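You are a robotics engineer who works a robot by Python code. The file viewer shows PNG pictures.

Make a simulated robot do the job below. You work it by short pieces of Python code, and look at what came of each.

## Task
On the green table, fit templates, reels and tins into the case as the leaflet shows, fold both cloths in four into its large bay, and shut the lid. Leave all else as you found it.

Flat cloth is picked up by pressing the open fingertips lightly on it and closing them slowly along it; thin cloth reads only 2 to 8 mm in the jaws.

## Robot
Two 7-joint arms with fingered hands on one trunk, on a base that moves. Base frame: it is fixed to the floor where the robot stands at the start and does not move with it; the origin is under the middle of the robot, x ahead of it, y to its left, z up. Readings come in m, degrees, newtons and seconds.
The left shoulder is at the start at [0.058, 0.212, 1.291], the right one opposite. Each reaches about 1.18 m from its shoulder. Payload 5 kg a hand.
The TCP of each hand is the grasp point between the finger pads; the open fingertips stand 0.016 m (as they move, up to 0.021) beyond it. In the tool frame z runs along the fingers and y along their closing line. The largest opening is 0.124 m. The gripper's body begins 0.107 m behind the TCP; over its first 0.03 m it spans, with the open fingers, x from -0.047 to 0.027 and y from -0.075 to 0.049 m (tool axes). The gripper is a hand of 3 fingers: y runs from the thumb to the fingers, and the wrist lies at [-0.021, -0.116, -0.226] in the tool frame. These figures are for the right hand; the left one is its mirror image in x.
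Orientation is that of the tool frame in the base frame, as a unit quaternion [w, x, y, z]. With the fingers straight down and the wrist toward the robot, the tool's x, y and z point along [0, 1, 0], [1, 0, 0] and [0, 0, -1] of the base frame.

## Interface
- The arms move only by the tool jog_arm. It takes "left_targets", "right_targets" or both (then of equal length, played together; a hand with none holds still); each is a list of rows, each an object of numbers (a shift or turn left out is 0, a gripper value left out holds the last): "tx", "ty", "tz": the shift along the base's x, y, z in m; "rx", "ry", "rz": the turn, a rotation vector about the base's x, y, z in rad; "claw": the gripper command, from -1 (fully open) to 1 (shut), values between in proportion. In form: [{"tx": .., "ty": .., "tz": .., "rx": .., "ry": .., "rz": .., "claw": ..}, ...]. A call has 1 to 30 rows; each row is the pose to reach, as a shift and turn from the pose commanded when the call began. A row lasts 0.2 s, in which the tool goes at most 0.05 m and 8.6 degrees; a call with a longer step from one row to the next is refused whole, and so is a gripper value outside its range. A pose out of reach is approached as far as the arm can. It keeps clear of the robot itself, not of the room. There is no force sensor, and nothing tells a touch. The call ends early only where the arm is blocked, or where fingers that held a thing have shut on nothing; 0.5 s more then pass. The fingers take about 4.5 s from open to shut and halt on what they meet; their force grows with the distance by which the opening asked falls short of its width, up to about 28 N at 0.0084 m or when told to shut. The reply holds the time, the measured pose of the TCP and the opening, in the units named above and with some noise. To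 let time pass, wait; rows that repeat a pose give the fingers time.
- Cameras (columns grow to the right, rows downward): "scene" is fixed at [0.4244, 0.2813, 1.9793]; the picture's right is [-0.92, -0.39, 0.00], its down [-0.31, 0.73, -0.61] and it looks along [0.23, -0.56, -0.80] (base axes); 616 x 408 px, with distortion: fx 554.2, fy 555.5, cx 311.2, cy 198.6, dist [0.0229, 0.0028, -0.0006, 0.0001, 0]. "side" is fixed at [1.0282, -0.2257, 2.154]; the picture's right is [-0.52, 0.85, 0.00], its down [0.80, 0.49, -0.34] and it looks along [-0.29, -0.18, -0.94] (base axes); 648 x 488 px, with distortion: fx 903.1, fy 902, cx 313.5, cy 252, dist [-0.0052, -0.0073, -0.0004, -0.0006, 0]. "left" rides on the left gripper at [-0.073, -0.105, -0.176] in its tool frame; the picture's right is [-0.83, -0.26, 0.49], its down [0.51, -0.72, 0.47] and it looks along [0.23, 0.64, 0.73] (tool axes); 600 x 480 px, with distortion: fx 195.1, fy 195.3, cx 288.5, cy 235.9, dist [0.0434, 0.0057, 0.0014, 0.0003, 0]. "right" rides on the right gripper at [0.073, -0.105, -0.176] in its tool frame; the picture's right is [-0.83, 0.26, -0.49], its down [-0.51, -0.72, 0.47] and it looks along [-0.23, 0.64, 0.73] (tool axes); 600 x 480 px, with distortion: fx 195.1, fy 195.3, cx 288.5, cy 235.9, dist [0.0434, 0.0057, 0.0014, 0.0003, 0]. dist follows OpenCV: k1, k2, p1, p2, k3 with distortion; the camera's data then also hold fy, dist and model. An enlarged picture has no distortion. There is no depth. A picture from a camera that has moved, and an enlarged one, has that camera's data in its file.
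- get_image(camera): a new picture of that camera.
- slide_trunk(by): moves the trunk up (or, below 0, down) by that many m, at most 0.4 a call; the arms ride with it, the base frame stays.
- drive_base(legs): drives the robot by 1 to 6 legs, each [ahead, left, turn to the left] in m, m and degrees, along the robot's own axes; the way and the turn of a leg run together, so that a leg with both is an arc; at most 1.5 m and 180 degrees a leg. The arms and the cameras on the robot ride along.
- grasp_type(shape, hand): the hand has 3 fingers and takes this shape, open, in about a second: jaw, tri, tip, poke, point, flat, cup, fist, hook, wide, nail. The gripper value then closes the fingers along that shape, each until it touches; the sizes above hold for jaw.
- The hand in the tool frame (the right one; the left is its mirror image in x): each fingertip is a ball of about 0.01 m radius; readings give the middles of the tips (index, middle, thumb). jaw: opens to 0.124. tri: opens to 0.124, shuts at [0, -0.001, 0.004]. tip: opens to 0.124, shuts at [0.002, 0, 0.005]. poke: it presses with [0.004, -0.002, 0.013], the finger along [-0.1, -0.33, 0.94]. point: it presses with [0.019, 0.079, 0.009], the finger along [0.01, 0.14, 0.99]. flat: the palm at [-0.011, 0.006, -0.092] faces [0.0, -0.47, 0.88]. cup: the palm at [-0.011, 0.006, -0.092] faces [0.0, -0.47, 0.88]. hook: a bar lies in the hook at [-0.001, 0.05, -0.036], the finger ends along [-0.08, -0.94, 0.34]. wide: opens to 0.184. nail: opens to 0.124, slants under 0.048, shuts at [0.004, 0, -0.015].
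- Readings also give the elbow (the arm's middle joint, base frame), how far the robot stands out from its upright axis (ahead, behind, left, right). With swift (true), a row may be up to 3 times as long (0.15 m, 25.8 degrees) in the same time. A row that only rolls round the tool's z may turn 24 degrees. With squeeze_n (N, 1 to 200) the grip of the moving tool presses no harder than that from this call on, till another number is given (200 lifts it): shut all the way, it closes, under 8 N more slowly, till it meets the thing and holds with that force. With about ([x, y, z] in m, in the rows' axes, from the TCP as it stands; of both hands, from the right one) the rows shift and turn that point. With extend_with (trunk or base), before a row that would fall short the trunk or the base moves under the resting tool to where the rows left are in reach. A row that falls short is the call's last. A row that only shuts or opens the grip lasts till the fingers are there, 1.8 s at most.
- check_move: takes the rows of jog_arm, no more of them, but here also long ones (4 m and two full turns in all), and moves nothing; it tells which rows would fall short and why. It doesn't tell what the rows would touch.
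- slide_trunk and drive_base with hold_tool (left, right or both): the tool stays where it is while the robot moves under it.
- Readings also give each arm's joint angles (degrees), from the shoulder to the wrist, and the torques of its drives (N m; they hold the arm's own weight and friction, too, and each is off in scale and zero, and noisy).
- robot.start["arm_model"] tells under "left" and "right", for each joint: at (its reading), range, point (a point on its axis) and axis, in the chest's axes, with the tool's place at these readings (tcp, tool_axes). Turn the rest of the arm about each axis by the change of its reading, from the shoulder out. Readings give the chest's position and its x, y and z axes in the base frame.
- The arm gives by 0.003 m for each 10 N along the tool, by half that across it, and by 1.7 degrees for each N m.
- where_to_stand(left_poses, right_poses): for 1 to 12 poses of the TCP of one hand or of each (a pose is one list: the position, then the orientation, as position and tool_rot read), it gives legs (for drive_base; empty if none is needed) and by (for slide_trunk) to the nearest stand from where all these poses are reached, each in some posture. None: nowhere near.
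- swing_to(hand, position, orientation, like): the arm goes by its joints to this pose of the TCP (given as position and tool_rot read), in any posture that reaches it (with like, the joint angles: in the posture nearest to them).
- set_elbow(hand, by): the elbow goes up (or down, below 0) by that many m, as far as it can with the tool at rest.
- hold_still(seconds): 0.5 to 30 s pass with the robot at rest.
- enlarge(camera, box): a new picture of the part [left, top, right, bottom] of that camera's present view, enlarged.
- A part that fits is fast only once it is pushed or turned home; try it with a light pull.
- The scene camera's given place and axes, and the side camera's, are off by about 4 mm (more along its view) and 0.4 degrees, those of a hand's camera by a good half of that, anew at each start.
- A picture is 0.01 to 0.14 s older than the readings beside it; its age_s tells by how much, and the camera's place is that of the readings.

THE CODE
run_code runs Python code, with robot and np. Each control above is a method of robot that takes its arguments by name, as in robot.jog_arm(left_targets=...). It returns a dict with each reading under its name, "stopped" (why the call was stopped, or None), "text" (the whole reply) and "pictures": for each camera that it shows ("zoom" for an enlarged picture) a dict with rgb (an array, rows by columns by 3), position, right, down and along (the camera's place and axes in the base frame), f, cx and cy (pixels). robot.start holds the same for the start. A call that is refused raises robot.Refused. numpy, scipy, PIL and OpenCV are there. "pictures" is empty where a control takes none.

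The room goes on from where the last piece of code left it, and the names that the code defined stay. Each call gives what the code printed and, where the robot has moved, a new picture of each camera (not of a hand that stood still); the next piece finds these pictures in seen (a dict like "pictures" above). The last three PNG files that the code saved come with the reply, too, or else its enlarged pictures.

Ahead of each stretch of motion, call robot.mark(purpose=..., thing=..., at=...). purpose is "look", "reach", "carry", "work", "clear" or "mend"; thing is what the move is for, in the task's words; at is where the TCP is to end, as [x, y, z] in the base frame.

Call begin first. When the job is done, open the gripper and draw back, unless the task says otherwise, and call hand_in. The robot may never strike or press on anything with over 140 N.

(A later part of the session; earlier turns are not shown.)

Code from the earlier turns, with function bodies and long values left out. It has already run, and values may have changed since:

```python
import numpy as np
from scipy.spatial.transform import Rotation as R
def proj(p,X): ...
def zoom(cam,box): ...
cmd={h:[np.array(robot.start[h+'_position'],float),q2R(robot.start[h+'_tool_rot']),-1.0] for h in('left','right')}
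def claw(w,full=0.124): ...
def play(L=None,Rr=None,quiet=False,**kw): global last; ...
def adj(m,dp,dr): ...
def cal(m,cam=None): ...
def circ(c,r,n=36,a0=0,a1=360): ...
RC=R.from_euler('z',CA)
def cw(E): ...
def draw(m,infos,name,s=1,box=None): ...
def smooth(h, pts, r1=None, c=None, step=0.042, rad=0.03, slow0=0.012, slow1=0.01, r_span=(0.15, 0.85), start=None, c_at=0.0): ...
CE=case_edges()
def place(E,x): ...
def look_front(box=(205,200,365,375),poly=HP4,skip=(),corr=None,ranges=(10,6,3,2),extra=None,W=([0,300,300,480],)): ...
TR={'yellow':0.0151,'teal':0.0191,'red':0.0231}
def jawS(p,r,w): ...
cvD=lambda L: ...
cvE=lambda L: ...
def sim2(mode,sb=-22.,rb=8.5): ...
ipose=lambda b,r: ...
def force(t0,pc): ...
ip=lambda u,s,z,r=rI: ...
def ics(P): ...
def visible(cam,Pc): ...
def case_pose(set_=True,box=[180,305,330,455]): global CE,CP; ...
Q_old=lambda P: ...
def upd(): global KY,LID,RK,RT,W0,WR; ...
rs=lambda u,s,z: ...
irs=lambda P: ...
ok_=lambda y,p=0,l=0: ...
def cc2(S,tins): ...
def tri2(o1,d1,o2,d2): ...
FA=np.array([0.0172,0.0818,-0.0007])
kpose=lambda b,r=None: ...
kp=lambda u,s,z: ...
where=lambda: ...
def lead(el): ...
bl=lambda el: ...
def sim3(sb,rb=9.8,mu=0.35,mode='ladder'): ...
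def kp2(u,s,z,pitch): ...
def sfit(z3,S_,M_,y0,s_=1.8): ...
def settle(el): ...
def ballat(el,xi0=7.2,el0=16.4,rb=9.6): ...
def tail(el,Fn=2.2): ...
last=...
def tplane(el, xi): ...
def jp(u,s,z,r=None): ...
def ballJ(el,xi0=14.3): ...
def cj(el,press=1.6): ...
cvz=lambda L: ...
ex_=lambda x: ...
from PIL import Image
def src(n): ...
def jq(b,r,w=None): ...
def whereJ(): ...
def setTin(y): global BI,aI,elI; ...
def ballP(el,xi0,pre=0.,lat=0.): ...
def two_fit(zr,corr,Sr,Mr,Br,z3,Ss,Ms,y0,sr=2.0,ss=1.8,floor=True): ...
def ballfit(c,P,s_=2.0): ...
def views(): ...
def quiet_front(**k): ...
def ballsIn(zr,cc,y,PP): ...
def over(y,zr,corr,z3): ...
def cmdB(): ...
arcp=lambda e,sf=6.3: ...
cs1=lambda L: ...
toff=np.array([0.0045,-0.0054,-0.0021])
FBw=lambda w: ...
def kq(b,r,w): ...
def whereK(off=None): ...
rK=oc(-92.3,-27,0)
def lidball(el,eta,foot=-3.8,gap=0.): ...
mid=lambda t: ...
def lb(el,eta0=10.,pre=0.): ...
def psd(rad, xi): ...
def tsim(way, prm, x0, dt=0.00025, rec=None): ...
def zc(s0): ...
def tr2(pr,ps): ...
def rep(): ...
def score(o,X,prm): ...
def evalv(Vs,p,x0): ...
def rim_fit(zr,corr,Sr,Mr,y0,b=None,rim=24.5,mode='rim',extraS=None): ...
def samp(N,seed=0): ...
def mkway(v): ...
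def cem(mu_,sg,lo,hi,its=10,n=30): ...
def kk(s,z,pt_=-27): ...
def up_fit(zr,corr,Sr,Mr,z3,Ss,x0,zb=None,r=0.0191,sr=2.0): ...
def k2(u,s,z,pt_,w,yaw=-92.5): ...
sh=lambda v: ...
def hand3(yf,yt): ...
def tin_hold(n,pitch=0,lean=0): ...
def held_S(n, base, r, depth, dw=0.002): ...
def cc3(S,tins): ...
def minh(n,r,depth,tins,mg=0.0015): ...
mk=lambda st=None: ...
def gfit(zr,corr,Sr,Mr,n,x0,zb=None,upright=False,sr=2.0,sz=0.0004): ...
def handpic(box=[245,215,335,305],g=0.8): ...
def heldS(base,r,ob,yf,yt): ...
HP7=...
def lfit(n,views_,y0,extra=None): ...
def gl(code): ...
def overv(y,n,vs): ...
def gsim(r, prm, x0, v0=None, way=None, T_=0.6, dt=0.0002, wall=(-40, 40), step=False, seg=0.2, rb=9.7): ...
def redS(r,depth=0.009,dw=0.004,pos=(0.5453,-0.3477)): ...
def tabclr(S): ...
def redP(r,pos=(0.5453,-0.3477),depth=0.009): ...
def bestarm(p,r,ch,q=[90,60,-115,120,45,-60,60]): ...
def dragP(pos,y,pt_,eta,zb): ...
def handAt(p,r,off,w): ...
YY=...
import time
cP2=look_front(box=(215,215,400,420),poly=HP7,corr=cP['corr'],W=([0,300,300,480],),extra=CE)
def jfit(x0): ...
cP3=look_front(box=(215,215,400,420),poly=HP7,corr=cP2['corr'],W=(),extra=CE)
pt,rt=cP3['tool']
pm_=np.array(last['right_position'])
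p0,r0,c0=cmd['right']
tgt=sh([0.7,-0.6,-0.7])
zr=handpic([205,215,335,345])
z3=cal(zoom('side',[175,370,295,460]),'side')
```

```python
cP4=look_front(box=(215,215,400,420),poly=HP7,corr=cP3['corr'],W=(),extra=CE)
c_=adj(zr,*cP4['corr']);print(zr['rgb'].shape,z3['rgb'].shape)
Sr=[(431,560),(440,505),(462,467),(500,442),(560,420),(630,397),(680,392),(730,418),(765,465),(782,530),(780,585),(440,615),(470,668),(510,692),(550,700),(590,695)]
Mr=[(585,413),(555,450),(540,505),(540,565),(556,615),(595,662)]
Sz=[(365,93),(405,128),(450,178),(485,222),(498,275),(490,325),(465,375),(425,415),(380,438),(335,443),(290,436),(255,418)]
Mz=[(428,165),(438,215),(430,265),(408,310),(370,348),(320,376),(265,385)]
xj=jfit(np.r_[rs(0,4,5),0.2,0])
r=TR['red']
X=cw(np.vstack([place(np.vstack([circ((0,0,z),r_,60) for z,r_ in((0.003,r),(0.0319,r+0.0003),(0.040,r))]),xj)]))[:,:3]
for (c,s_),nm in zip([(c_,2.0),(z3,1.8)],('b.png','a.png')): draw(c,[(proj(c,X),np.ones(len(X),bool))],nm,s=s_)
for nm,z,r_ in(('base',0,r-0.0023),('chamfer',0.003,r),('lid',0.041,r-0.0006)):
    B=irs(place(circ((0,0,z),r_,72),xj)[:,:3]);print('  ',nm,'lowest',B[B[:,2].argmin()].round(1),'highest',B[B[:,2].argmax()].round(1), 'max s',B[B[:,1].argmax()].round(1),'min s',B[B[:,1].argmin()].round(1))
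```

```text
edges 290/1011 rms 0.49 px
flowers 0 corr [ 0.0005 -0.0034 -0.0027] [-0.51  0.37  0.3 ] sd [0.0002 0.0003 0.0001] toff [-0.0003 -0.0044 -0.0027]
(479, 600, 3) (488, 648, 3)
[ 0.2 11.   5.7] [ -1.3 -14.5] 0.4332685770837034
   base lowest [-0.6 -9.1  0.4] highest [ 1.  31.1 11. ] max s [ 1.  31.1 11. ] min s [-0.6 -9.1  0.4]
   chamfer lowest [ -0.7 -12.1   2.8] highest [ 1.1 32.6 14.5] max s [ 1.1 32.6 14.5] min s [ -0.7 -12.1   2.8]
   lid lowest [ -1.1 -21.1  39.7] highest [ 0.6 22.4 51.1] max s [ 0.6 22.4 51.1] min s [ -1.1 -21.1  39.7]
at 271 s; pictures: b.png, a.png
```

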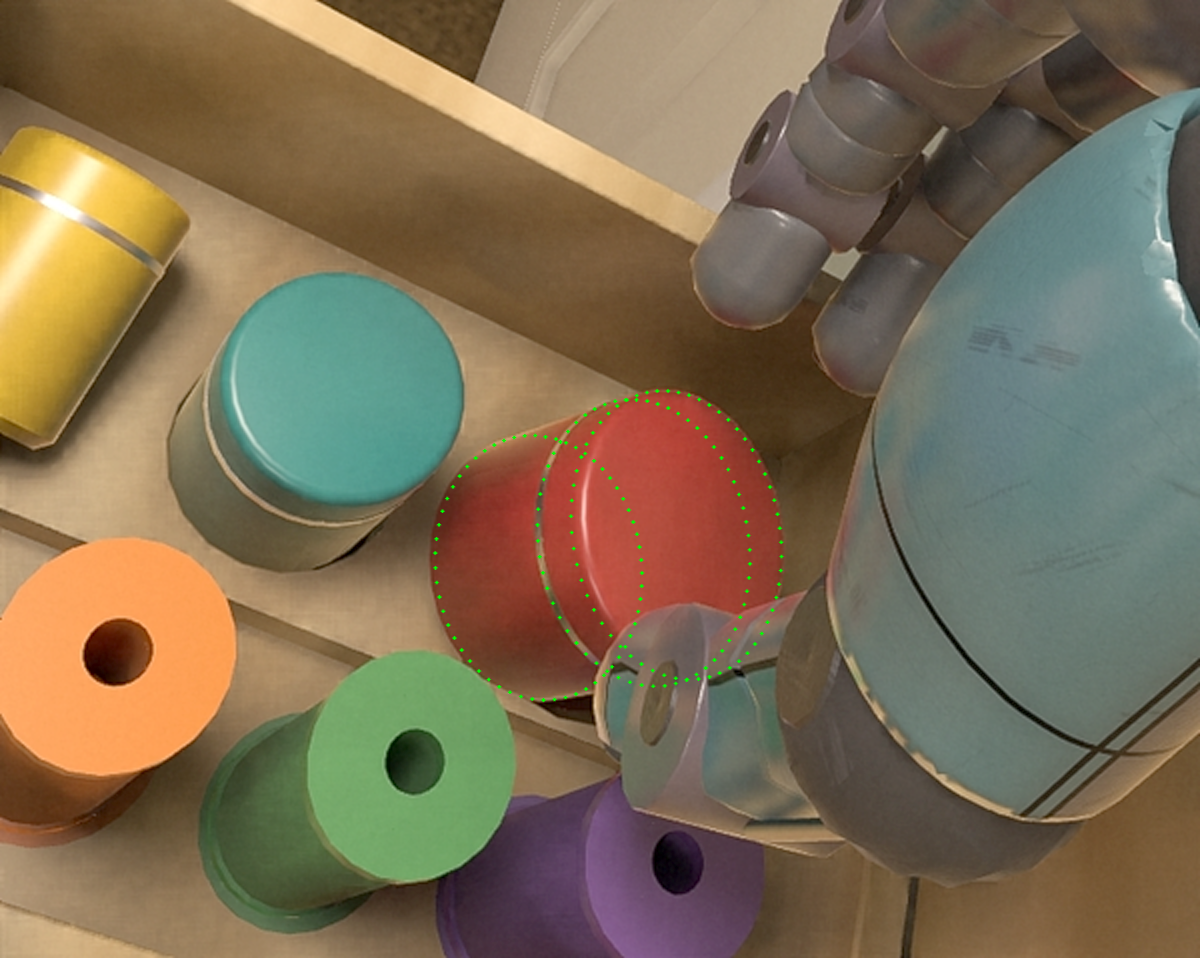

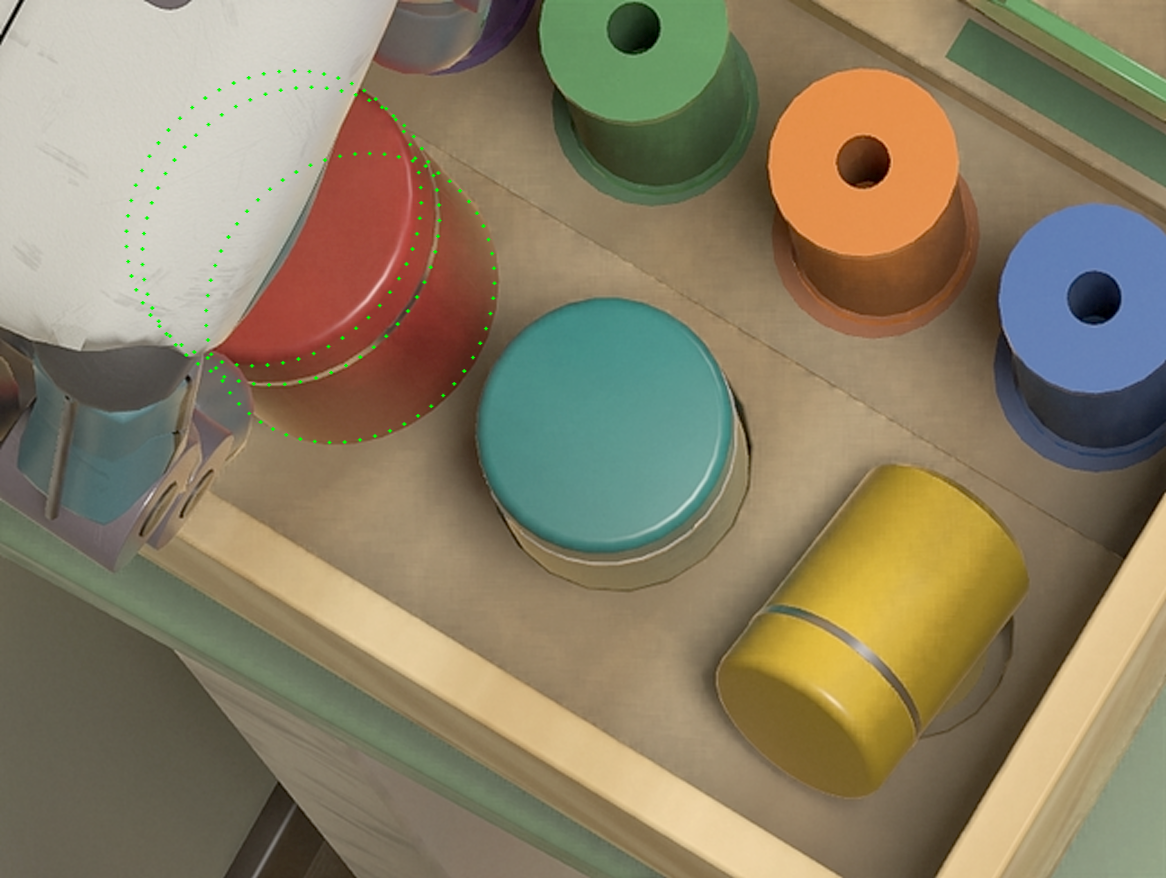

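```python
rng=np.random.default_rng(1);N=60
prm=dict(muw=rng.uniform(0.15,0.55,N),hw=23.1+rng.uniform(1.0,2.8,N),m=rng.uniform(0.02,0.06,N),muf=rng.uniform(0.25,0.9,N))
th=np.arcsin(8.9/(prm['hw']+9.1));x0=np.c_[9.1-20.8*np.cos(th)+21*np.sin(th),20.8*np.sin(th)+21*np.cos(th)+0.01,th]
e=np.c_[rng.normal(0,1.0,N),rng.normal(0,1.2,N)]
t0=time.time()
for W_ in ([(-35,61),(-31,58),(-26,56),(-21,54.5),(-17,54),(-20,64),(-22,70)],[(-36,57),(-32,54.5),(-27,53),(-22,52),(-18,52),(-22,62),(-22,70)]):
    way=np.array(W_,float)[:,None]+e
    o=gsim(23.1,prm,x0,way=way,wall=(-40,32))
    print(W_,'upright',(np.abs(o[-1,:,2])<2).mean(),'maxF',o[:,:,3].max().round(1),'max tilt',o[:,:,2].max(0).round(0)[:20],'final',o[-1,:20,2].round(0),time.time()-t0)
```

```text
[(-35, 61), (-31, 58), (-26, 56), (-21, 54.5), (-17, 54), (-20, 64), (-22, 70)] upright 0.9833333333333333 maxF 11.3 max tilt [15. 33. 14. 14. 14. 15. 15. 14. 14. 14. 15. 15. 14. 15. 15. 15. 14. 14. 14. 14.] final [-0. 17. -0.  0. -0.  0. -0.  0.  0.  0.  0. -0. -0.  0.  0.  0. -0.  0. -0.  0.] 1.3510899543762207
[(-36, 57), (-32, 54.5), (-27, 53), (-22, 52), (-18, 52), (-22, 62), (-22, 70)] upright 0.9 maxF 13.3 max tilt [15. 15. 14. 14. 14. 15. 15. 14. 14. 14. 15. 15. 14. 15. 15. 15. 14. 14. 14. 14.] final [ 0.  0. -0. -0.  0.  0.  8.  0.  0. -0.  0. -0. -0. -0. -0.  0. -0.  0.  0.  0.] 2.6869044303894043
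at 271 s; pictures: none, as the robot has not moved
```

```python
for W_ in ([(-35,61),(-30,58.5),(-25,57),(-20,55.5),(-20,55.5),(-23,64),(-24,70)],[(-35,61),(-30,58.5),(-24,56.5),(-18,55),(-18,55),(-22,64),(-24,70)],[(-35,61),(-30,59.5),(-24,58),(-18,56.5),(-18,56.5),(-22,64),(-24,70)],[(-35,61),(-29,59.5),(-22,57.5),(-15,55.5),(-15,55.5),(-20,64),(-24,70)]):
    way=np.array(W_,float)[:,None]+e
    o=gsim(23.1,prm,x0,way=way,wall=(-40,32))
    print(W_[3],'upright',(np.abs(o[-1,:,2])<2).mean(),'maxF',o[:,:,3].max().round(1),'max tilt',o[:,:,2].max().round(0))
pt,rt=cP4['tool'];off=cP4['toff'];p0,r0,_=cmd['right'];pm_=np.array(last['right_position']);derr=pm_-p0
MB=np.array([-0.017,0.0105,0.0048])
tcpM=lambda u,s,z:RC.apply(rs(u,s,z))-rt.apply(MB)-off
for b in((0,35,61),(0,24,57),(0,17,55.5),(3,17,55.5),(0,22,70)):
    p=tcpM(*b);S=handAt(p,rt,off,0.0);m,k=cc3(S,['teal'])
    P=irs(S[:,:3]);print(b,round(m*1e3,1),k,'thumb',P[0].round(1),'index',P[10].round(1),'mid',P[20].round(1), 'tcp',p.round(4))
```

```text
(-20, 55.5) upright 0.9833333333333333 maxF 10.9 max tilt 22.0
(-18, 55) upright 0.9833333333333333 maxF 13.1 max tilt 23.0
(-18, 56.5) upright 0.9833333333333333 maxF 11.0 max tilt 23.0
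(-15, 55.5) upright 0.9833333333333333 maxF 14.6 max tilt 26.0
(0, 35, 61) 8.9 n_teal thumb [-21.4  51.   61.7] index [ 2.  56.9 61.1] mid [ 0.4 33.1 61. ] tcp [ 0.8765 -0.4426  0.874 ]
(0, 24, 57) 4.9 r_green thumb [-21.4  40.   57.7] index [ 2.  45.9 57.1] mid [ 0.4 22.1 57. ] tcp [ 0.8766 -0.4536  0.87  ]
(0, 17, 55.5) 3.1 r_green thumb [-21.4  33.   56.2] index [ 2.  38.9 55.6] mid [ 0.4 15.1 55.5] tcp [ 0.8767 -0.4606  0.8685]
(3, 17, 55.5) 4.0 n_teal thumb [-18.4  33.   56.2] index [ 5.  38.9 55.6] mid [ 3.4 15.1 55.5] tcp [ 0.8797 -0.4605  0.8685]
(0, 22, 70) 11.2 r_green thumb [-21.4  38.   70.7] index [ 2.  43.9 70.1] mid [ 0.4 20.1 70. ] tcp [ 0.8767 -0.4556  0.883 ]
at 271 s; pictures: none, as the robot has not moved
```

```python
MB=np.array([-0.0189,0.011,0.0048])
tcpM=lambda u,s,z:RC.apply(rs(u,s,z))-rt.apply(MB)-off-np.array([0,-0.0007,-0.0021])
A_=tcpM(1,36,63)
rowsR=smooth('right',[(p0+A_)/2+[0,0,0.005],A_],c=claw(0.001),step=0.010,slow0=0.005,slow1=0.005)
print(len(rowsR))
for i,(p,r_,c) in enumerate(rowsR):
    w=max(0.001,0.048-0.0276*(0.2*(i+1)-0.1));S=handAt(p+derr,rt,off,w);m,k=cc3(S,['teal']);print(i,round(w,3),round(m*1e3,1),k,end=' | ')
c1=claw(0.001)
push=[[tcpM(*b),r0,c1] for b in((1,33,60),(1,28,58),(1,22.5,57),(1,17.5,56),(1,17,56),(1,21,64),(1,25,74))]
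robot.mark(purpose='mend',thing='red tin',at=[float(x) for x in push[4][0]])
t0_=np.array(last['right_joint torques'])
res=play(None,rowsR+push)
zoom('right',[245,215,335,305])
zr=handpic([205,215,365,375]);z3=cal(zoom('side',[175,370,295,460]),'side')
Image.fromarray(z3['rgb']).resize((1166,878),Image.BICUBIC).save('a.png')
```

```text
6
0 0.045 2.2 far | 1 0.04 5.6 far | 2 0.034 5.8 r_green | 3 0.029 4.2 r_green | 4 0.023 4.6 r_green | 5 0.018 5.2 r_orange | right pos [ 0.8771 -0.4509  0.8874] err [-0.0001 -0.001  -0.0017] rot err [-0.1 -0.4 -0.3] open 0.0 elbow [0.3631, -0.3881, 1.294] q [85.4, 60.5, -103.1, 55.7, 102.2, -27.6, -4.9]
t 273.8 stopped None
at 274 s; pictures: scene, right, side, b.png, a.png
```

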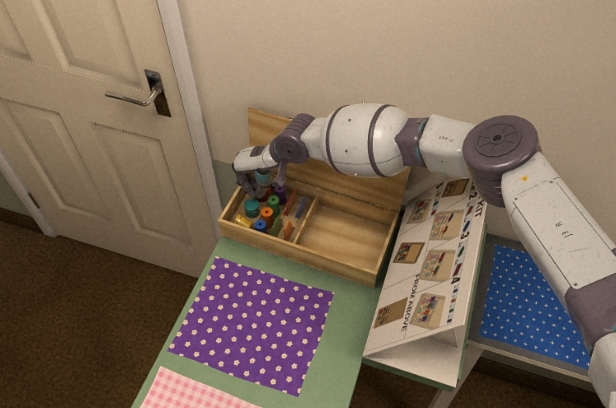

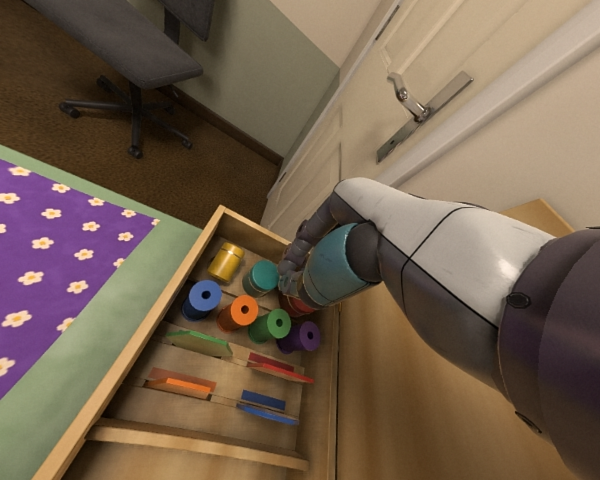

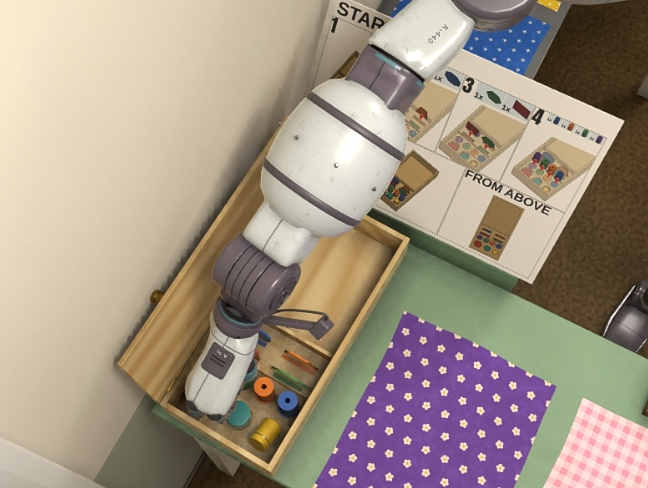

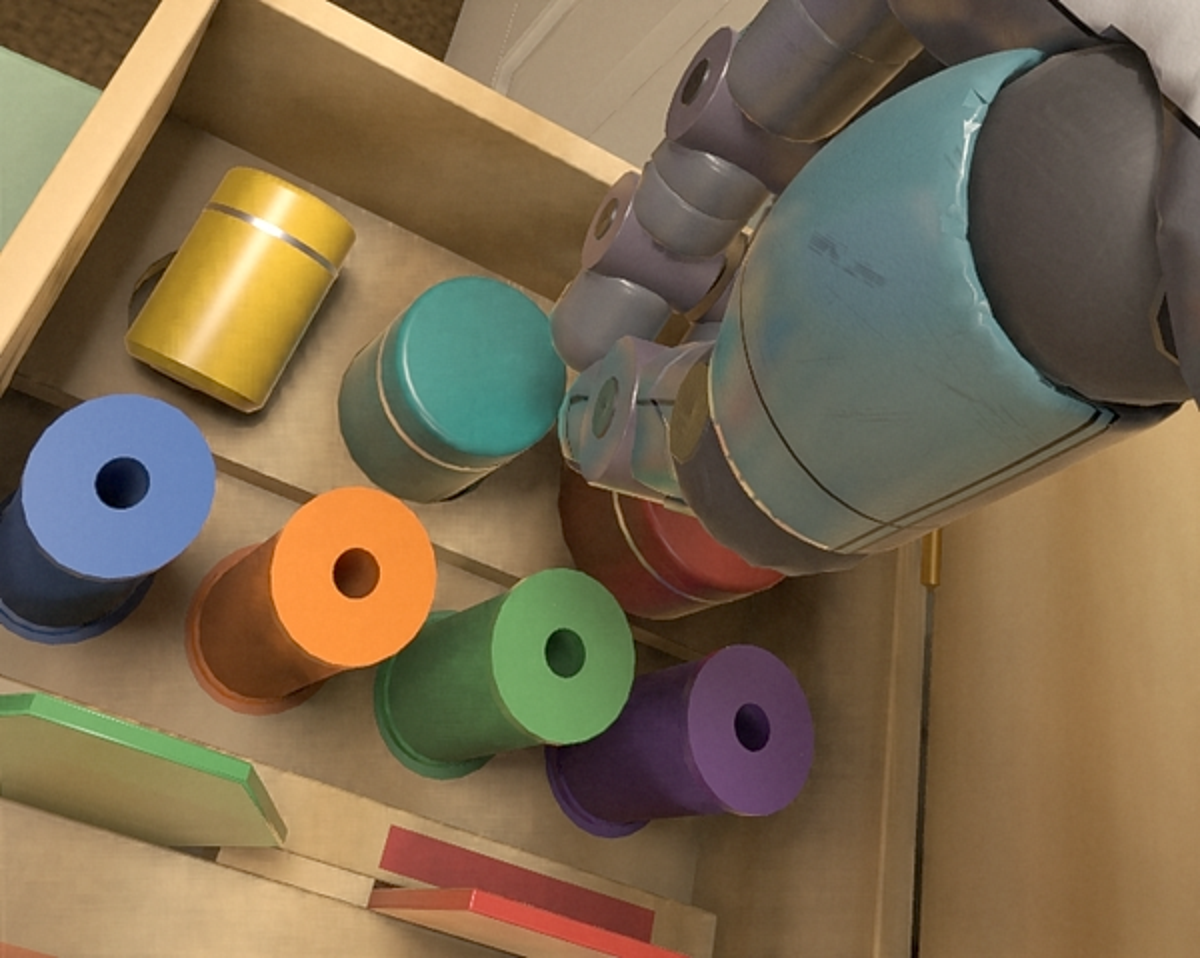

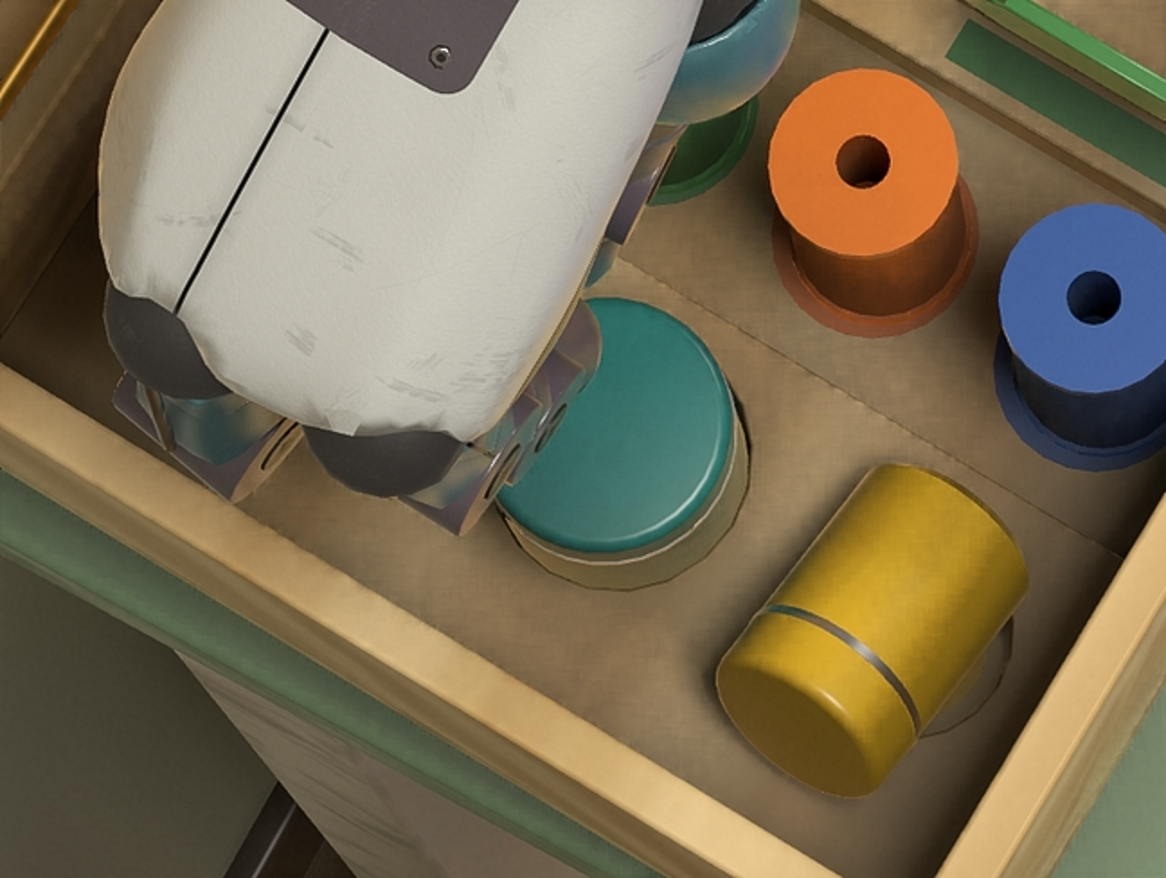

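```python
cP5=look_front(box=(215,215,400,420),poly=HP7,corr=cP4['corr'],W=([0,200,200,400],),extra=CE)
zr=handpic([262,270,332,326],g=0.7);c_=adj(zr,*cP5['corr'])
r=TR['red'];xu=np.r_[rs(0,0,0),0,0,0]
X=cw(np.vstack([place(np.vstack([circ((0,0,z),r_,60) for z,r_ in((0.0089,r+0.001),(0.0319,r+0.0003),(0.040,r))]),xu)]))[:,:3]
c2=dict(c_);c2['rgb']=(255*(zr['rgb']/255.)**0.7).astype(np.uint8)
draw(c2,[(proj(c_,X),np.ones(len(X),bool))],'b.png',s=2.0)
zs=cal(zoom('scene',[225,165,305,235]),'scene');draw(zs,[(proj(zs,X),np.ones(len(X),bool))],'a.png',s=1.8)
```

```text
edges 343/964 rms 0.52 px
flowers 10 corr [ 0.0002 -0.0037 -0.0032] [-0.39  0.35  0.26] sd [0.0002 0.0002 0.0001] toff [-0.0005 -0.0045 -0.0032]
at 274 s; pictures: b.png, a.png
```

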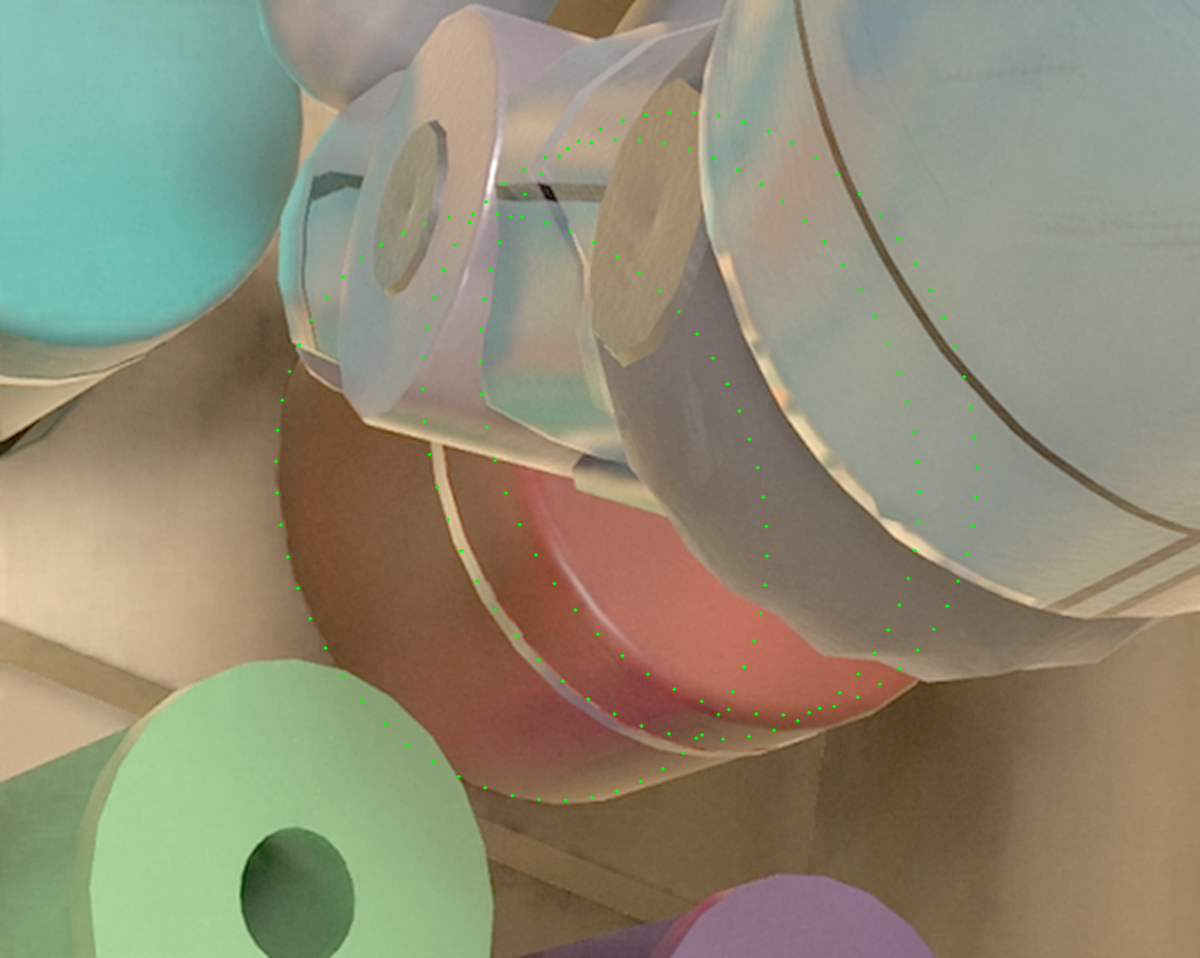

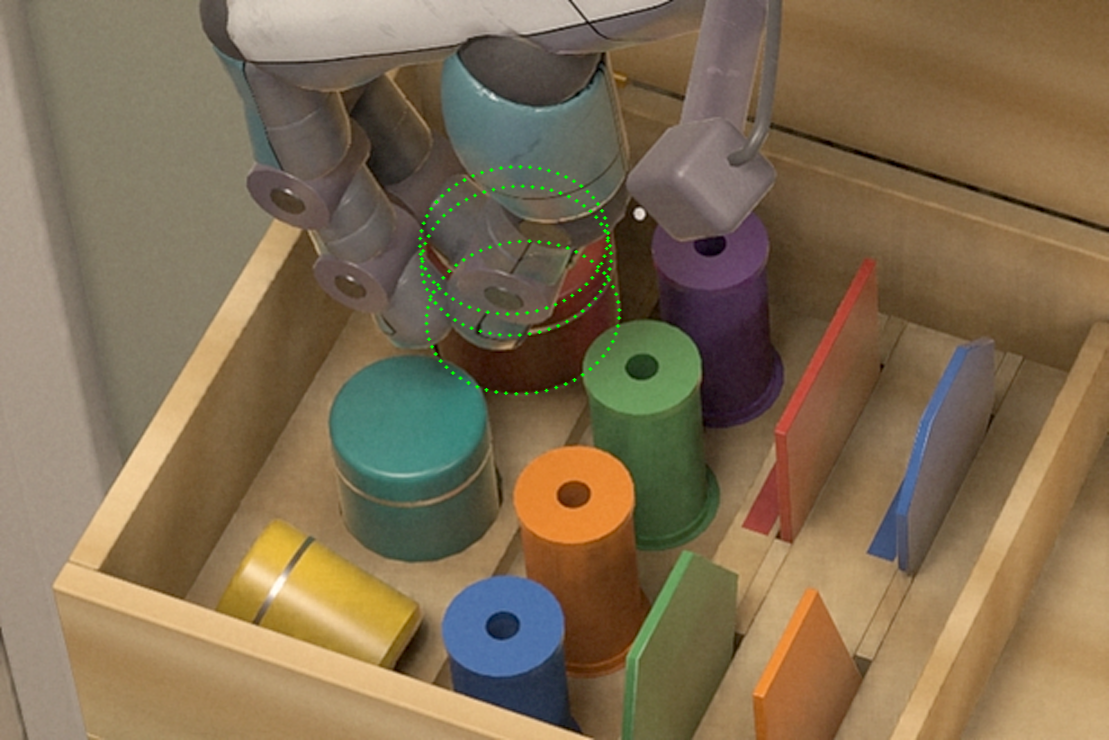

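```python
print(YY, FA)
zy=handpic([214,232,274,292],g=0.8);cy_=adj(zy,*cP5['corr'])
zsd=cal(zoom('side',[235,408,295,458]),'side');zsc=cal(zoom('scene',[228,205,268,232]),'scene')
overv(YY,'yellow',[(cy_,2.0),(zsd,1.8),(zsc,1.8)])
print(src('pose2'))
```

```text
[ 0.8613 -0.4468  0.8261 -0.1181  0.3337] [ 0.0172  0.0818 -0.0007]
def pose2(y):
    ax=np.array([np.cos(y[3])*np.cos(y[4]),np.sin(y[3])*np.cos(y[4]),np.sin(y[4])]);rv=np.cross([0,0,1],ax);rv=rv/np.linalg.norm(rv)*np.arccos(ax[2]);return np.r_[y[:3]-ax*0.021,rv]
at 274 s; pictures: b.png, a.png, c.png
```

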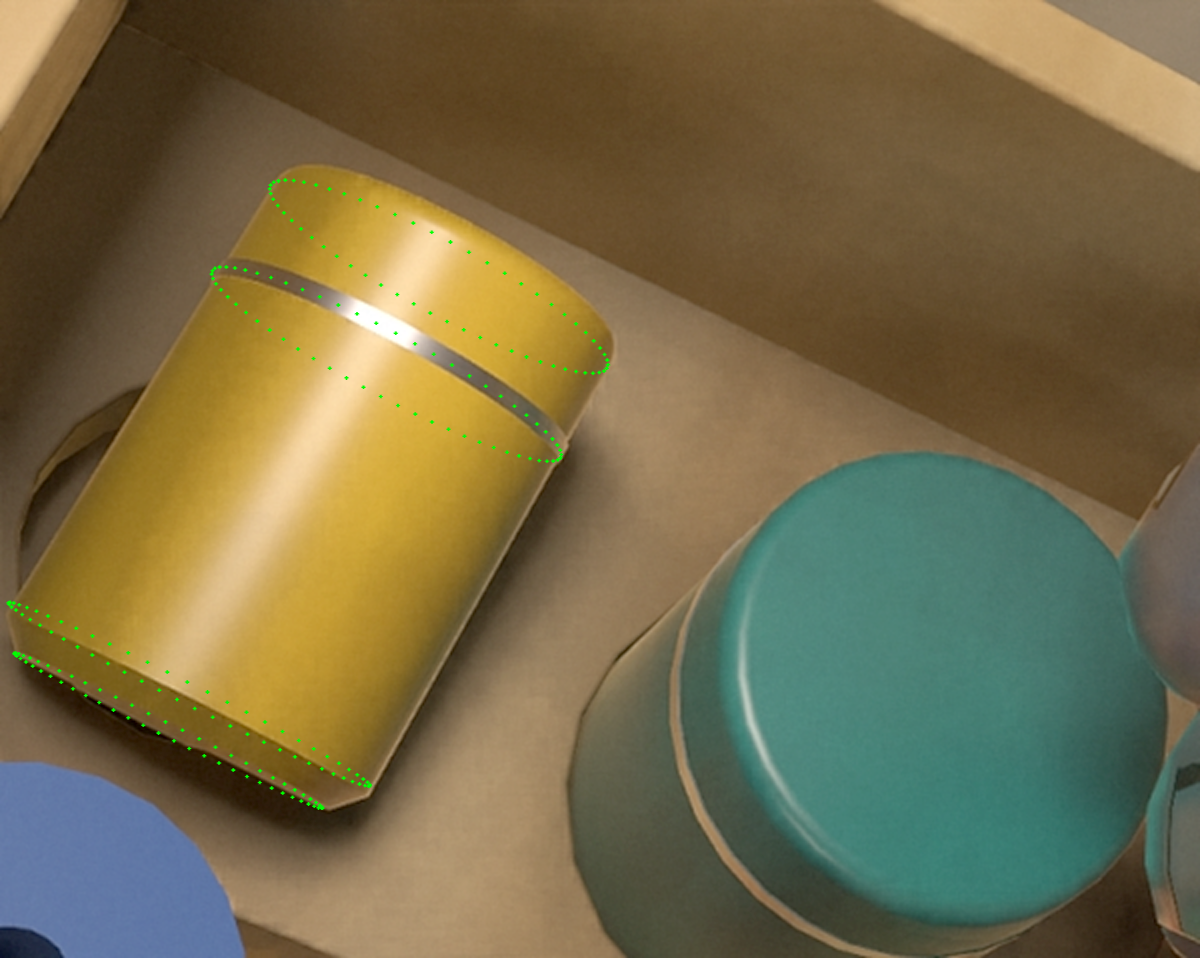

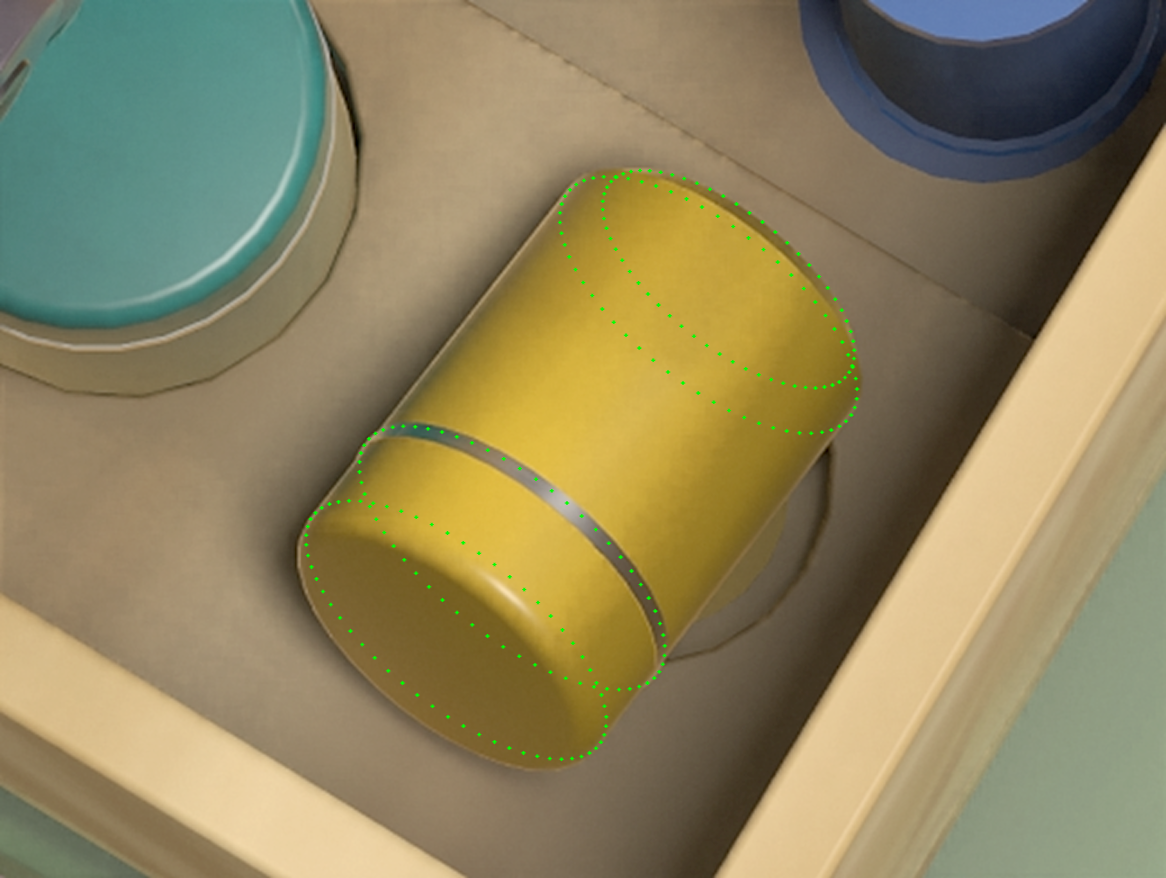

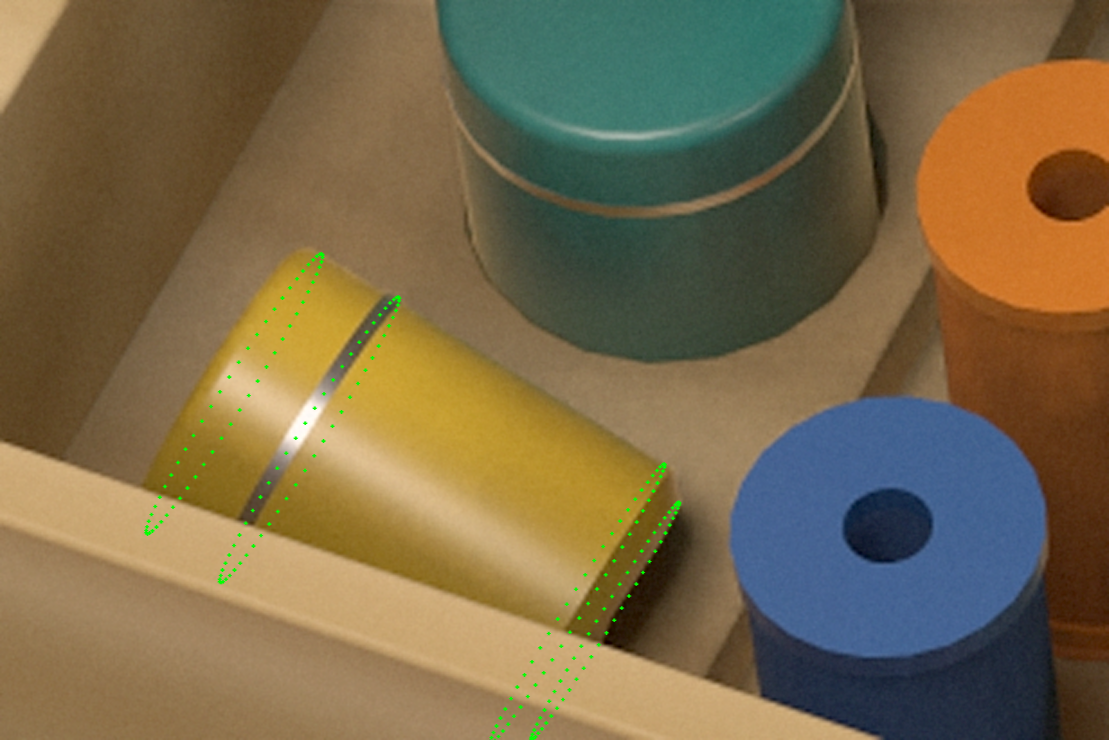

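```python
import types
fn=[k for k,v in globals().items() if isinstance(v,types.FunctionType)]
print(fn[-70:])
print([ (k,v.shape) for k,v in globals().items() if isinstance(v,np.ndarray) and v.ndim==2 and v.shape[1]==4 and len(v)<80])
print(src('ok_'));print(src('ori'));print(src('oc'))
print((rK).as_matrix().round(2), toff)
```

```text
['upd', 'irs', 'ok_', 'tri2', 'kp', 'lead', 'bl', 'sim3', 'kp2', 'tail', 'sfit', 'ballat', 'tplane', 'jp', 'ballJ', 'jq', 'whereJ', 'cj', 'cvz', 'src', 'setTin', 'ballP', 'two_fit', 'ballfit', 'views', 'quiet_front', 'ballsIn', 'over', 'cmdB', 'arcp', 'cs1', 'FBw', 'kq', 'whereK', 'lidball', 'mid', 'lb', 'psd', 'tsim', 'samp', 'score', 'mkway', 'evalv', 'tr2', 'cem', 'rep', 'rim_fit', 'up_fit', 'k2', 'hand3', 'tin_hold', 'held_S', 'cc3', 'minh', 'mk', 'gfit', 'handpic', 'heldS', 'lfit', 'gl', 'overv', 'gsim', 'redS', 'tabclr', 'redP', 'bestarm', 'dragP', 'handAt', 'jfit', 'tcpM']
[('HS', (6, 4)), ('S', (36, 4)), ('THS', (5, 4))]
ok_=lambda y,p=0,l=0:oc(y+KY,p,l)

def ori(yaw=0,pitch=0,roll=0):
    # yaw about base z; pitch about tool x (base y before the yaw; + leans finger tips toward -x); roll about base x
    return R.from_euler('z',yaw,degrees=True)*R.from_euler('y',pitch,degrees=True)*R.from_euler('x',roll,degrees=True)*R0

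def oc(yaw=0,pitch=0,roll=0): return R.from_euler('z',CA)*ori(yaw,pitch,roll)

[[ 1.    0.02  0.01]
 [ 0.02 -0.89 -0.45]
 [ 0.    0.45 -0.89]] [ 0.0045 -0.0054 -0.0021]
at 274 s; pictures: none, as the robot has not moved
```

```python
PVY=np.array([(0,-21),(12.8,-21),(15.1,-18),(15.1,19),(14.5,20.4),(13.1,21),(0,21)],float)
_a,_d=PVY[:-1],np.diff(PVY,axis=0);_n=np.c_[_d[:,1],-_d[:,0]]/np.linalg.norm(_d,axis=1)[:,None];_o=(_a*_n).sum(1)
def sdfY(L):
    # L (...,3) local -> distance, normal (local)
    rad=np.hypot(L[...,0],L[...,1])+1e-9;q=np.stack([rad,L[...,2]],-1);pl=q@_n.T-_o;k=pl.argmax(-1);dp=pl.max(-1)
    Pq=q[...,None,:]-_a;t=np.clip((Pq*_d).sum(-1)/(_d*_d).sum(-1),0,1);Dv=Pq-t[...,None]*_d;Dn=np.hypot(Dv[...,0],Dv[...,1]);j=Dn.argmin(-1)
    do=np.take_along_axis(Dn,j[...,None],-1)[...,0];no=np.take_along_axis(Dv,j[...,None,None],-2)[...,0,:]/(do[...,None]+1e-12)
    ins=dp<0;d=np.where(ins,dp,do);n2=np.where(ins[...,None],_n[k],no)
    return d,np.stack([n2[...,0]*L[...,0]/rad,n2[...,0]*L[...,1]/rad,n2[...,1]],-1)
def ysim(prm,X0,R0_,way,dt=2.5e-4,seg=0.2,rb=9.7):
    m=prm['m'];N=len(m);hw=prm['hw'];X=X0.copy();Rm=R0_.copy();Vv=np.zeros((N,3));Wv=np.zeros((N,3));It=m*(15.1**2/4+42**2/12);Ia=m*15.1**2/2
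    B=way[0].copy();VB=np.zeros((N,3));mb=0.03;KB=prm['KB'];out=[];n1=int(seg/dt)
    DN=np.array([(0,0,1),(0,0,1),(0,0,1),(-1,0,0),(-1,0,0),(1,0,0),(1,0,0),(0,-1,0),(0,-1,0),(0,1,0),(0,1,0),(-1,0,0),(0,-1,0)],float)
    CZ=np.array([-21,-18,20.4]+[-21,-18]*4+[20.4,20.4]);CR=np.array([12.8,15.1,14.5]+[12.8,15.1]*4+[14.5,14.5])
    FP=np.array([(12.6*np.cos(a),12.6*np.sin(a),-21) for a in(0,1.57,3.14,4.71)])
    EA=np.array([(1,0,0),(-1,0,0),(0,1,0),(0,-1,0)],float);ED=np.array([(0,1,0),(0,1,0),(1,0,0),(1,0,0)],float);E0=EA[None]*hw[:,None,None]+[0,0,8.9]
    te=np.zeros((N,4));NC=13+4+4+1;Tt=np.zeros((N,NC,3));K=np.full(NC,12.);K[-1]=6.;mu=np.repeat(prm['muw'][:,None],NC,1);mu[:,-1]=prm['muf'];gs=np.linspace(-17,17,69);fmax=np.zeros(N)
    for j in range(len(way)-1):
        va=(way[j+1]-way[j])/seg
        for i in range(n1):
            ax=Rm[:,:,2];dn=DN[None]-(ax@DN.T)[...,None]*ax[:,None];dn/=np.linalg.norm(dn,axis=2,keepdims=True)+1e-9
            P1=CZ[None,:,None]*ax[:,None]-CR[None,:,None]*dn;Wp=X[:,None]+P1;d1=(Wp*DN).sum(2)
            d1[:,3:11]+=hw[:,None];d1[:,3:11]=np.where((Wp[:,3:11,2]<8.6)&(d1[:,3:11]>-1),d1[:,3:11],1)
            outp=np.abs(Wp[:,:3,:2]).max(2)>hw[:,None]+0.5;d1[:,:3]-=8.9*(outp&(Wp[:,:3,2]>7.9));d1[:,11]+=39.9;d1[:,12]+=27.3
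            P2=np.einsum('nij,kj->nki',Rm,FP);d2=X[:,None,2]+P2[...,2]
            if i%8==0:
                L=np.einsum('nji,nekj->neki',Rm,E0[:,:,None]+ED[None,:,None]*gs[None,None,:,None]-X[:,None,None]);q=np.stack([np.hypot(L[...,0],L[...,1]),L[...,2]],-1);te=gs[(q@_n.T-_o).max(-1).argmin(-1)]
            Pe=np.concatenate([E0+ED[None]*te[...,None],B[:,None]],1)-X[:,None];d3,n3=sdfY(np.einsum('nji,nkj->nki',Rm,Pe));n3=-np.einsum('nij,nkj->nki',Rm,n3)
            n3[:,:4]-=(n3[:,:4]*ED).sum(2,keepdims=True)*ED;n3[:,:4]/=np.linalg.norm(n3[:,:4],axis=2,keepdims=True)+1e-9
            Pe[:,4]+=n3[:,4]*d3[:,4:5];d3[:,4]-=rb
            P=np.concatenate([P1,P2,Pe],1);D=np.concatenate([d1,d2,d3],1);Nn=np.concatenate([np.broadcast_to(DN,(N,13,3)),np.broadcast_to([0,0,1.],(N,4,3)),n3],1)
            Uv=Vv[:,None]+np.cross(Wv[:,None],P);Uv[:,-1]-=VB;vn=(Uv*Nn).sum(2);vt=Uv-vn[...,None]*Nn
            Fn=np.maximum(-K*D-prm['cd']*vn,0)*(D<0);lim=(Fn*mu)[...,None]
            Tt-=(Tt*Nn).sum(2,keepdims=True)*Nn+K[None,:,None]*vt*dt;Tt*=np.minimum(1,lim/(np.linalg.norm(Tt,axis=2,keepdims=True)+1e-12));Ft=Tt-0.005*vt;Ft*=np.minimum(1,lim/(np.linalg.norm(Ft,axis=2,keepdims=True)+1e-12))
            F=Fn[...,None]*Nn+Ft;Tq=np.cross(P,F).sum(1);wn=(Wv*Nn[:,-1]).sum(1);Tq-=Nn[:,-1]*np.clip(wn*2,-Fn[:,-1]*prm['tor'],Fn[:,-1]*prm['tor'])[:,None]
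            Vv+=(F.sum(1)/m[:,None]-[0,0,9.81])*1e3*dt;ta=(Tq*ax).sum(1,keepdims=True)*ax;Wv+=(ta/Ia[:,None]+(Tq-ta)/It[:,None])*1e3*dt;X+=Vv*dt
            Rm=Rm+np.cross(Wv[:,:,None]*dt,Rm,axis=1)
            if i%8==0: Rm=1.5*Rm-0.5*Rm@Rm.transpose(0,2,1)@Rm
            VB+=(np.einsum('nij,nj->ni',KB,way[j]+va*i*dt-B)+0.02*(va-VB)-F[:,-1])/mb*1e3*dt;B+=VB*dt;fmax=np.maximum(fmax,Fn[:,-1])
        ax=Rm[:,:,2];out.append(np.c_[X-21*ax,np.degrees(np.arcsin(np.clip(ax[:,2],-1,1))),np.degrees(np.arctan2(ax[:,1],ax[:,0])),Fn[:,-1],B])
    return np.array(out),fmax,(X,Rm)
def ysamp(N,seed):
    g=np.random.default_rng(seed);u=g.uniform;Cc=np.zeros((N,3,3));k=u(0.4,1.1,N);Cc[:,0,0]=2.0*k;Cc[:,2,2]=0.5+0.4*k;Cc[:,0,2]=Cc[:,2,0]=-0.5*k*u(0,1,N);Cc[:,1,1]=u(0.5,1.2,N)
    prm=dict(m=u(0.015,0.04,N),hw=u(16.3,17.8,N),muw=u(0.18,0.42,N),muf=u(0.35,0.9,N),KB=np.linalg.inv(Cc),cd=0.012,tor=u(0,1.5,N)*(u(0,1,N)>0.4))
    el=np.arctan2(8.9,prm['hw']+8.6);az=np.radians(-4+g.normal(0,1,N));ax=np.c_[np.cos(az)*np.cos(el),np.sin(az)*np.cos(el),np.sin(el)]
    X0=np.c_[-8.6+18*np.cos(el)-15.1*np.sin(el),np.maximum(-3+g.normal(0,0.3,N),14.2-prm['hw']),18*np.sin(el)+15.1*np.cos(el)+0.1]
    rv=np.cross([0,0,1],ax);rv*=(np.arccos(ax[:,2])/np.linalg.norm(rv,axis=1))[:,None]
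    return prm,X0,R.from_rotvec(rv).as_matrix(),g.normal(0,1,(N,3))*[0.9,0.8,0.9]
prm,X0,R0_,e=ysamp(40,1)
W_=np.array([(-18,-1.6,43),(-18,-1.6,39),(-19,-1.6,36),(-18.5,-1.6,33.5),(-17,-1.4,31),(-15,-1.2,28.5),(-13.5,-1,26),(-17,-1,26),(-22,-1,29),(-24,-1,40),(-24,-1,55),(-24,-1,60)],float)
t0=time.time();o,fm,_=ysim(prm,X0,R0_,W_[:,None]+e);print(time.time()-t0)
np.set_printoptions(linewidth=200,suppress=True)
print(o[:,:,3].round(0).T[:20]);print(o[-1,:20,:5].round(1));print(fm.round(1))
```

```text
6.943838357925415
[[19. 22. 24. 25. 24. 25. 68. 80. 90. 90. 90.]
 [19. 25. 29. 51. 48. 52. 57. 53. 50. 48. 48.]
 [19. 21. 22. 22. 21. 21. 27. 56. 28. 28. 27.]
 [19. 22. 24. 24. 23. 22. 33. 28. 27. 26. 26.]
 [19. 22. 23. 24. 23. 23. 31. 35. 26. 26. 26.]
 [19. 23. 25. 25. 23. 22. 30. 43. 18. 20. 20.]
 [19. 25. 27. 28. 28. 29. 74. 82. 88. 90. 90.]
 [19. 20. 21. 33. 21. 21. 20. 20. 20. 20. 20.]
 [19. 20. 22. 21. 21. 21. 27. 47. 24. 24. 24.]
 [19. 21. 22. 19. 18. 18. 17. 17. 17. 17. 17.]
 [19. 23. 43. 52. 56. 62. 67. 89. 90. 90. 90.]
 [19. 23. 25. 26. 26. 26. 37. 42. 21. 21. 21.]
 [19. 22. 24. 23. 21. 21. 28. 86. 90. 90. 90.]
 [19. 22. 24. 26. 26. 28. 52. 52. 52. 52. 52.]
 [19. 22. 23. 22. 21. 21. 27. 77. 90. 90. 90.]
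 [19. 22. 23. 22. 21. 21. 35. 87. 90. 90. 90.]
 [20. 20. 21. 43. 56. 60. 65. 83. 90. 90. 90.]
 [19. 21. 23. 32. 22. 22. 21. 21. 21. 21. 21.]
 [19. 24. 26. 26. 25. 25. 76. 84. 90. 90. 90.]
 [19. 23. 24. 24. 22. 22. 34. 81. 90. 90. 90.]]
[[   0.9   -0.    -0.    90.  -156.8]
 [  -1.9    1.1    8.6   47.8   26.4]
 [  -5.     3.2   12.1   27.1  -40.8]
 [  -2.7    9.8   12.2   26.5  -96.8]
 [   0.5    8.8   12.2   26.1  -67.2]
 [ -14.3   -1.    13.1   20.3  -16.3]
 [  -0.9   -0.5   -0.    90.    78.8]
 [   2.6   13.5   13.1   20.5  -76.8]
 [  -5.4    6.4   12.6   24.   -46.9]
 [   3.3   17.7   13.5   17.4  -82.6]
 [   2.3   -0.6   -0.    90.   -27.5]
 [ -14.    -1.4   13.1   20.7  -15.1]
 [   2.2   -2.    -0.    90.   176.7]
 [   1.     2.6    7.8   52.2  -71. ]
 [   1.7   -0.9   -0.    90.   107.4]
 [   0.4   -1.7   -0.    90.   150. ]
 [   1.2   -1.1   -0.    90.  -166.6]
 [   2.    13.7   13.    21.   -77.2]
 [   1.8   -1.5   -0.    90.   -16.2]
 [   1.4   -0.3   -0.    90.    70.1]]
[10.8  4.  12.1 10.5 11.  12.9 10.7  4.  10.6  4.4  2.3 10.7 13.1  8.6 12.6 12.   5.   4.2 13.3 12.5  2.6 12.8  2.9  3.8  2.1 11.7 13.2  3.6  3.7  2.5 13.  15.9  3.  11.6 10.2 10.7 13.4 11.8 12.
  4.7]
at 274 s; pictures: none, as the robot has not moved
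```

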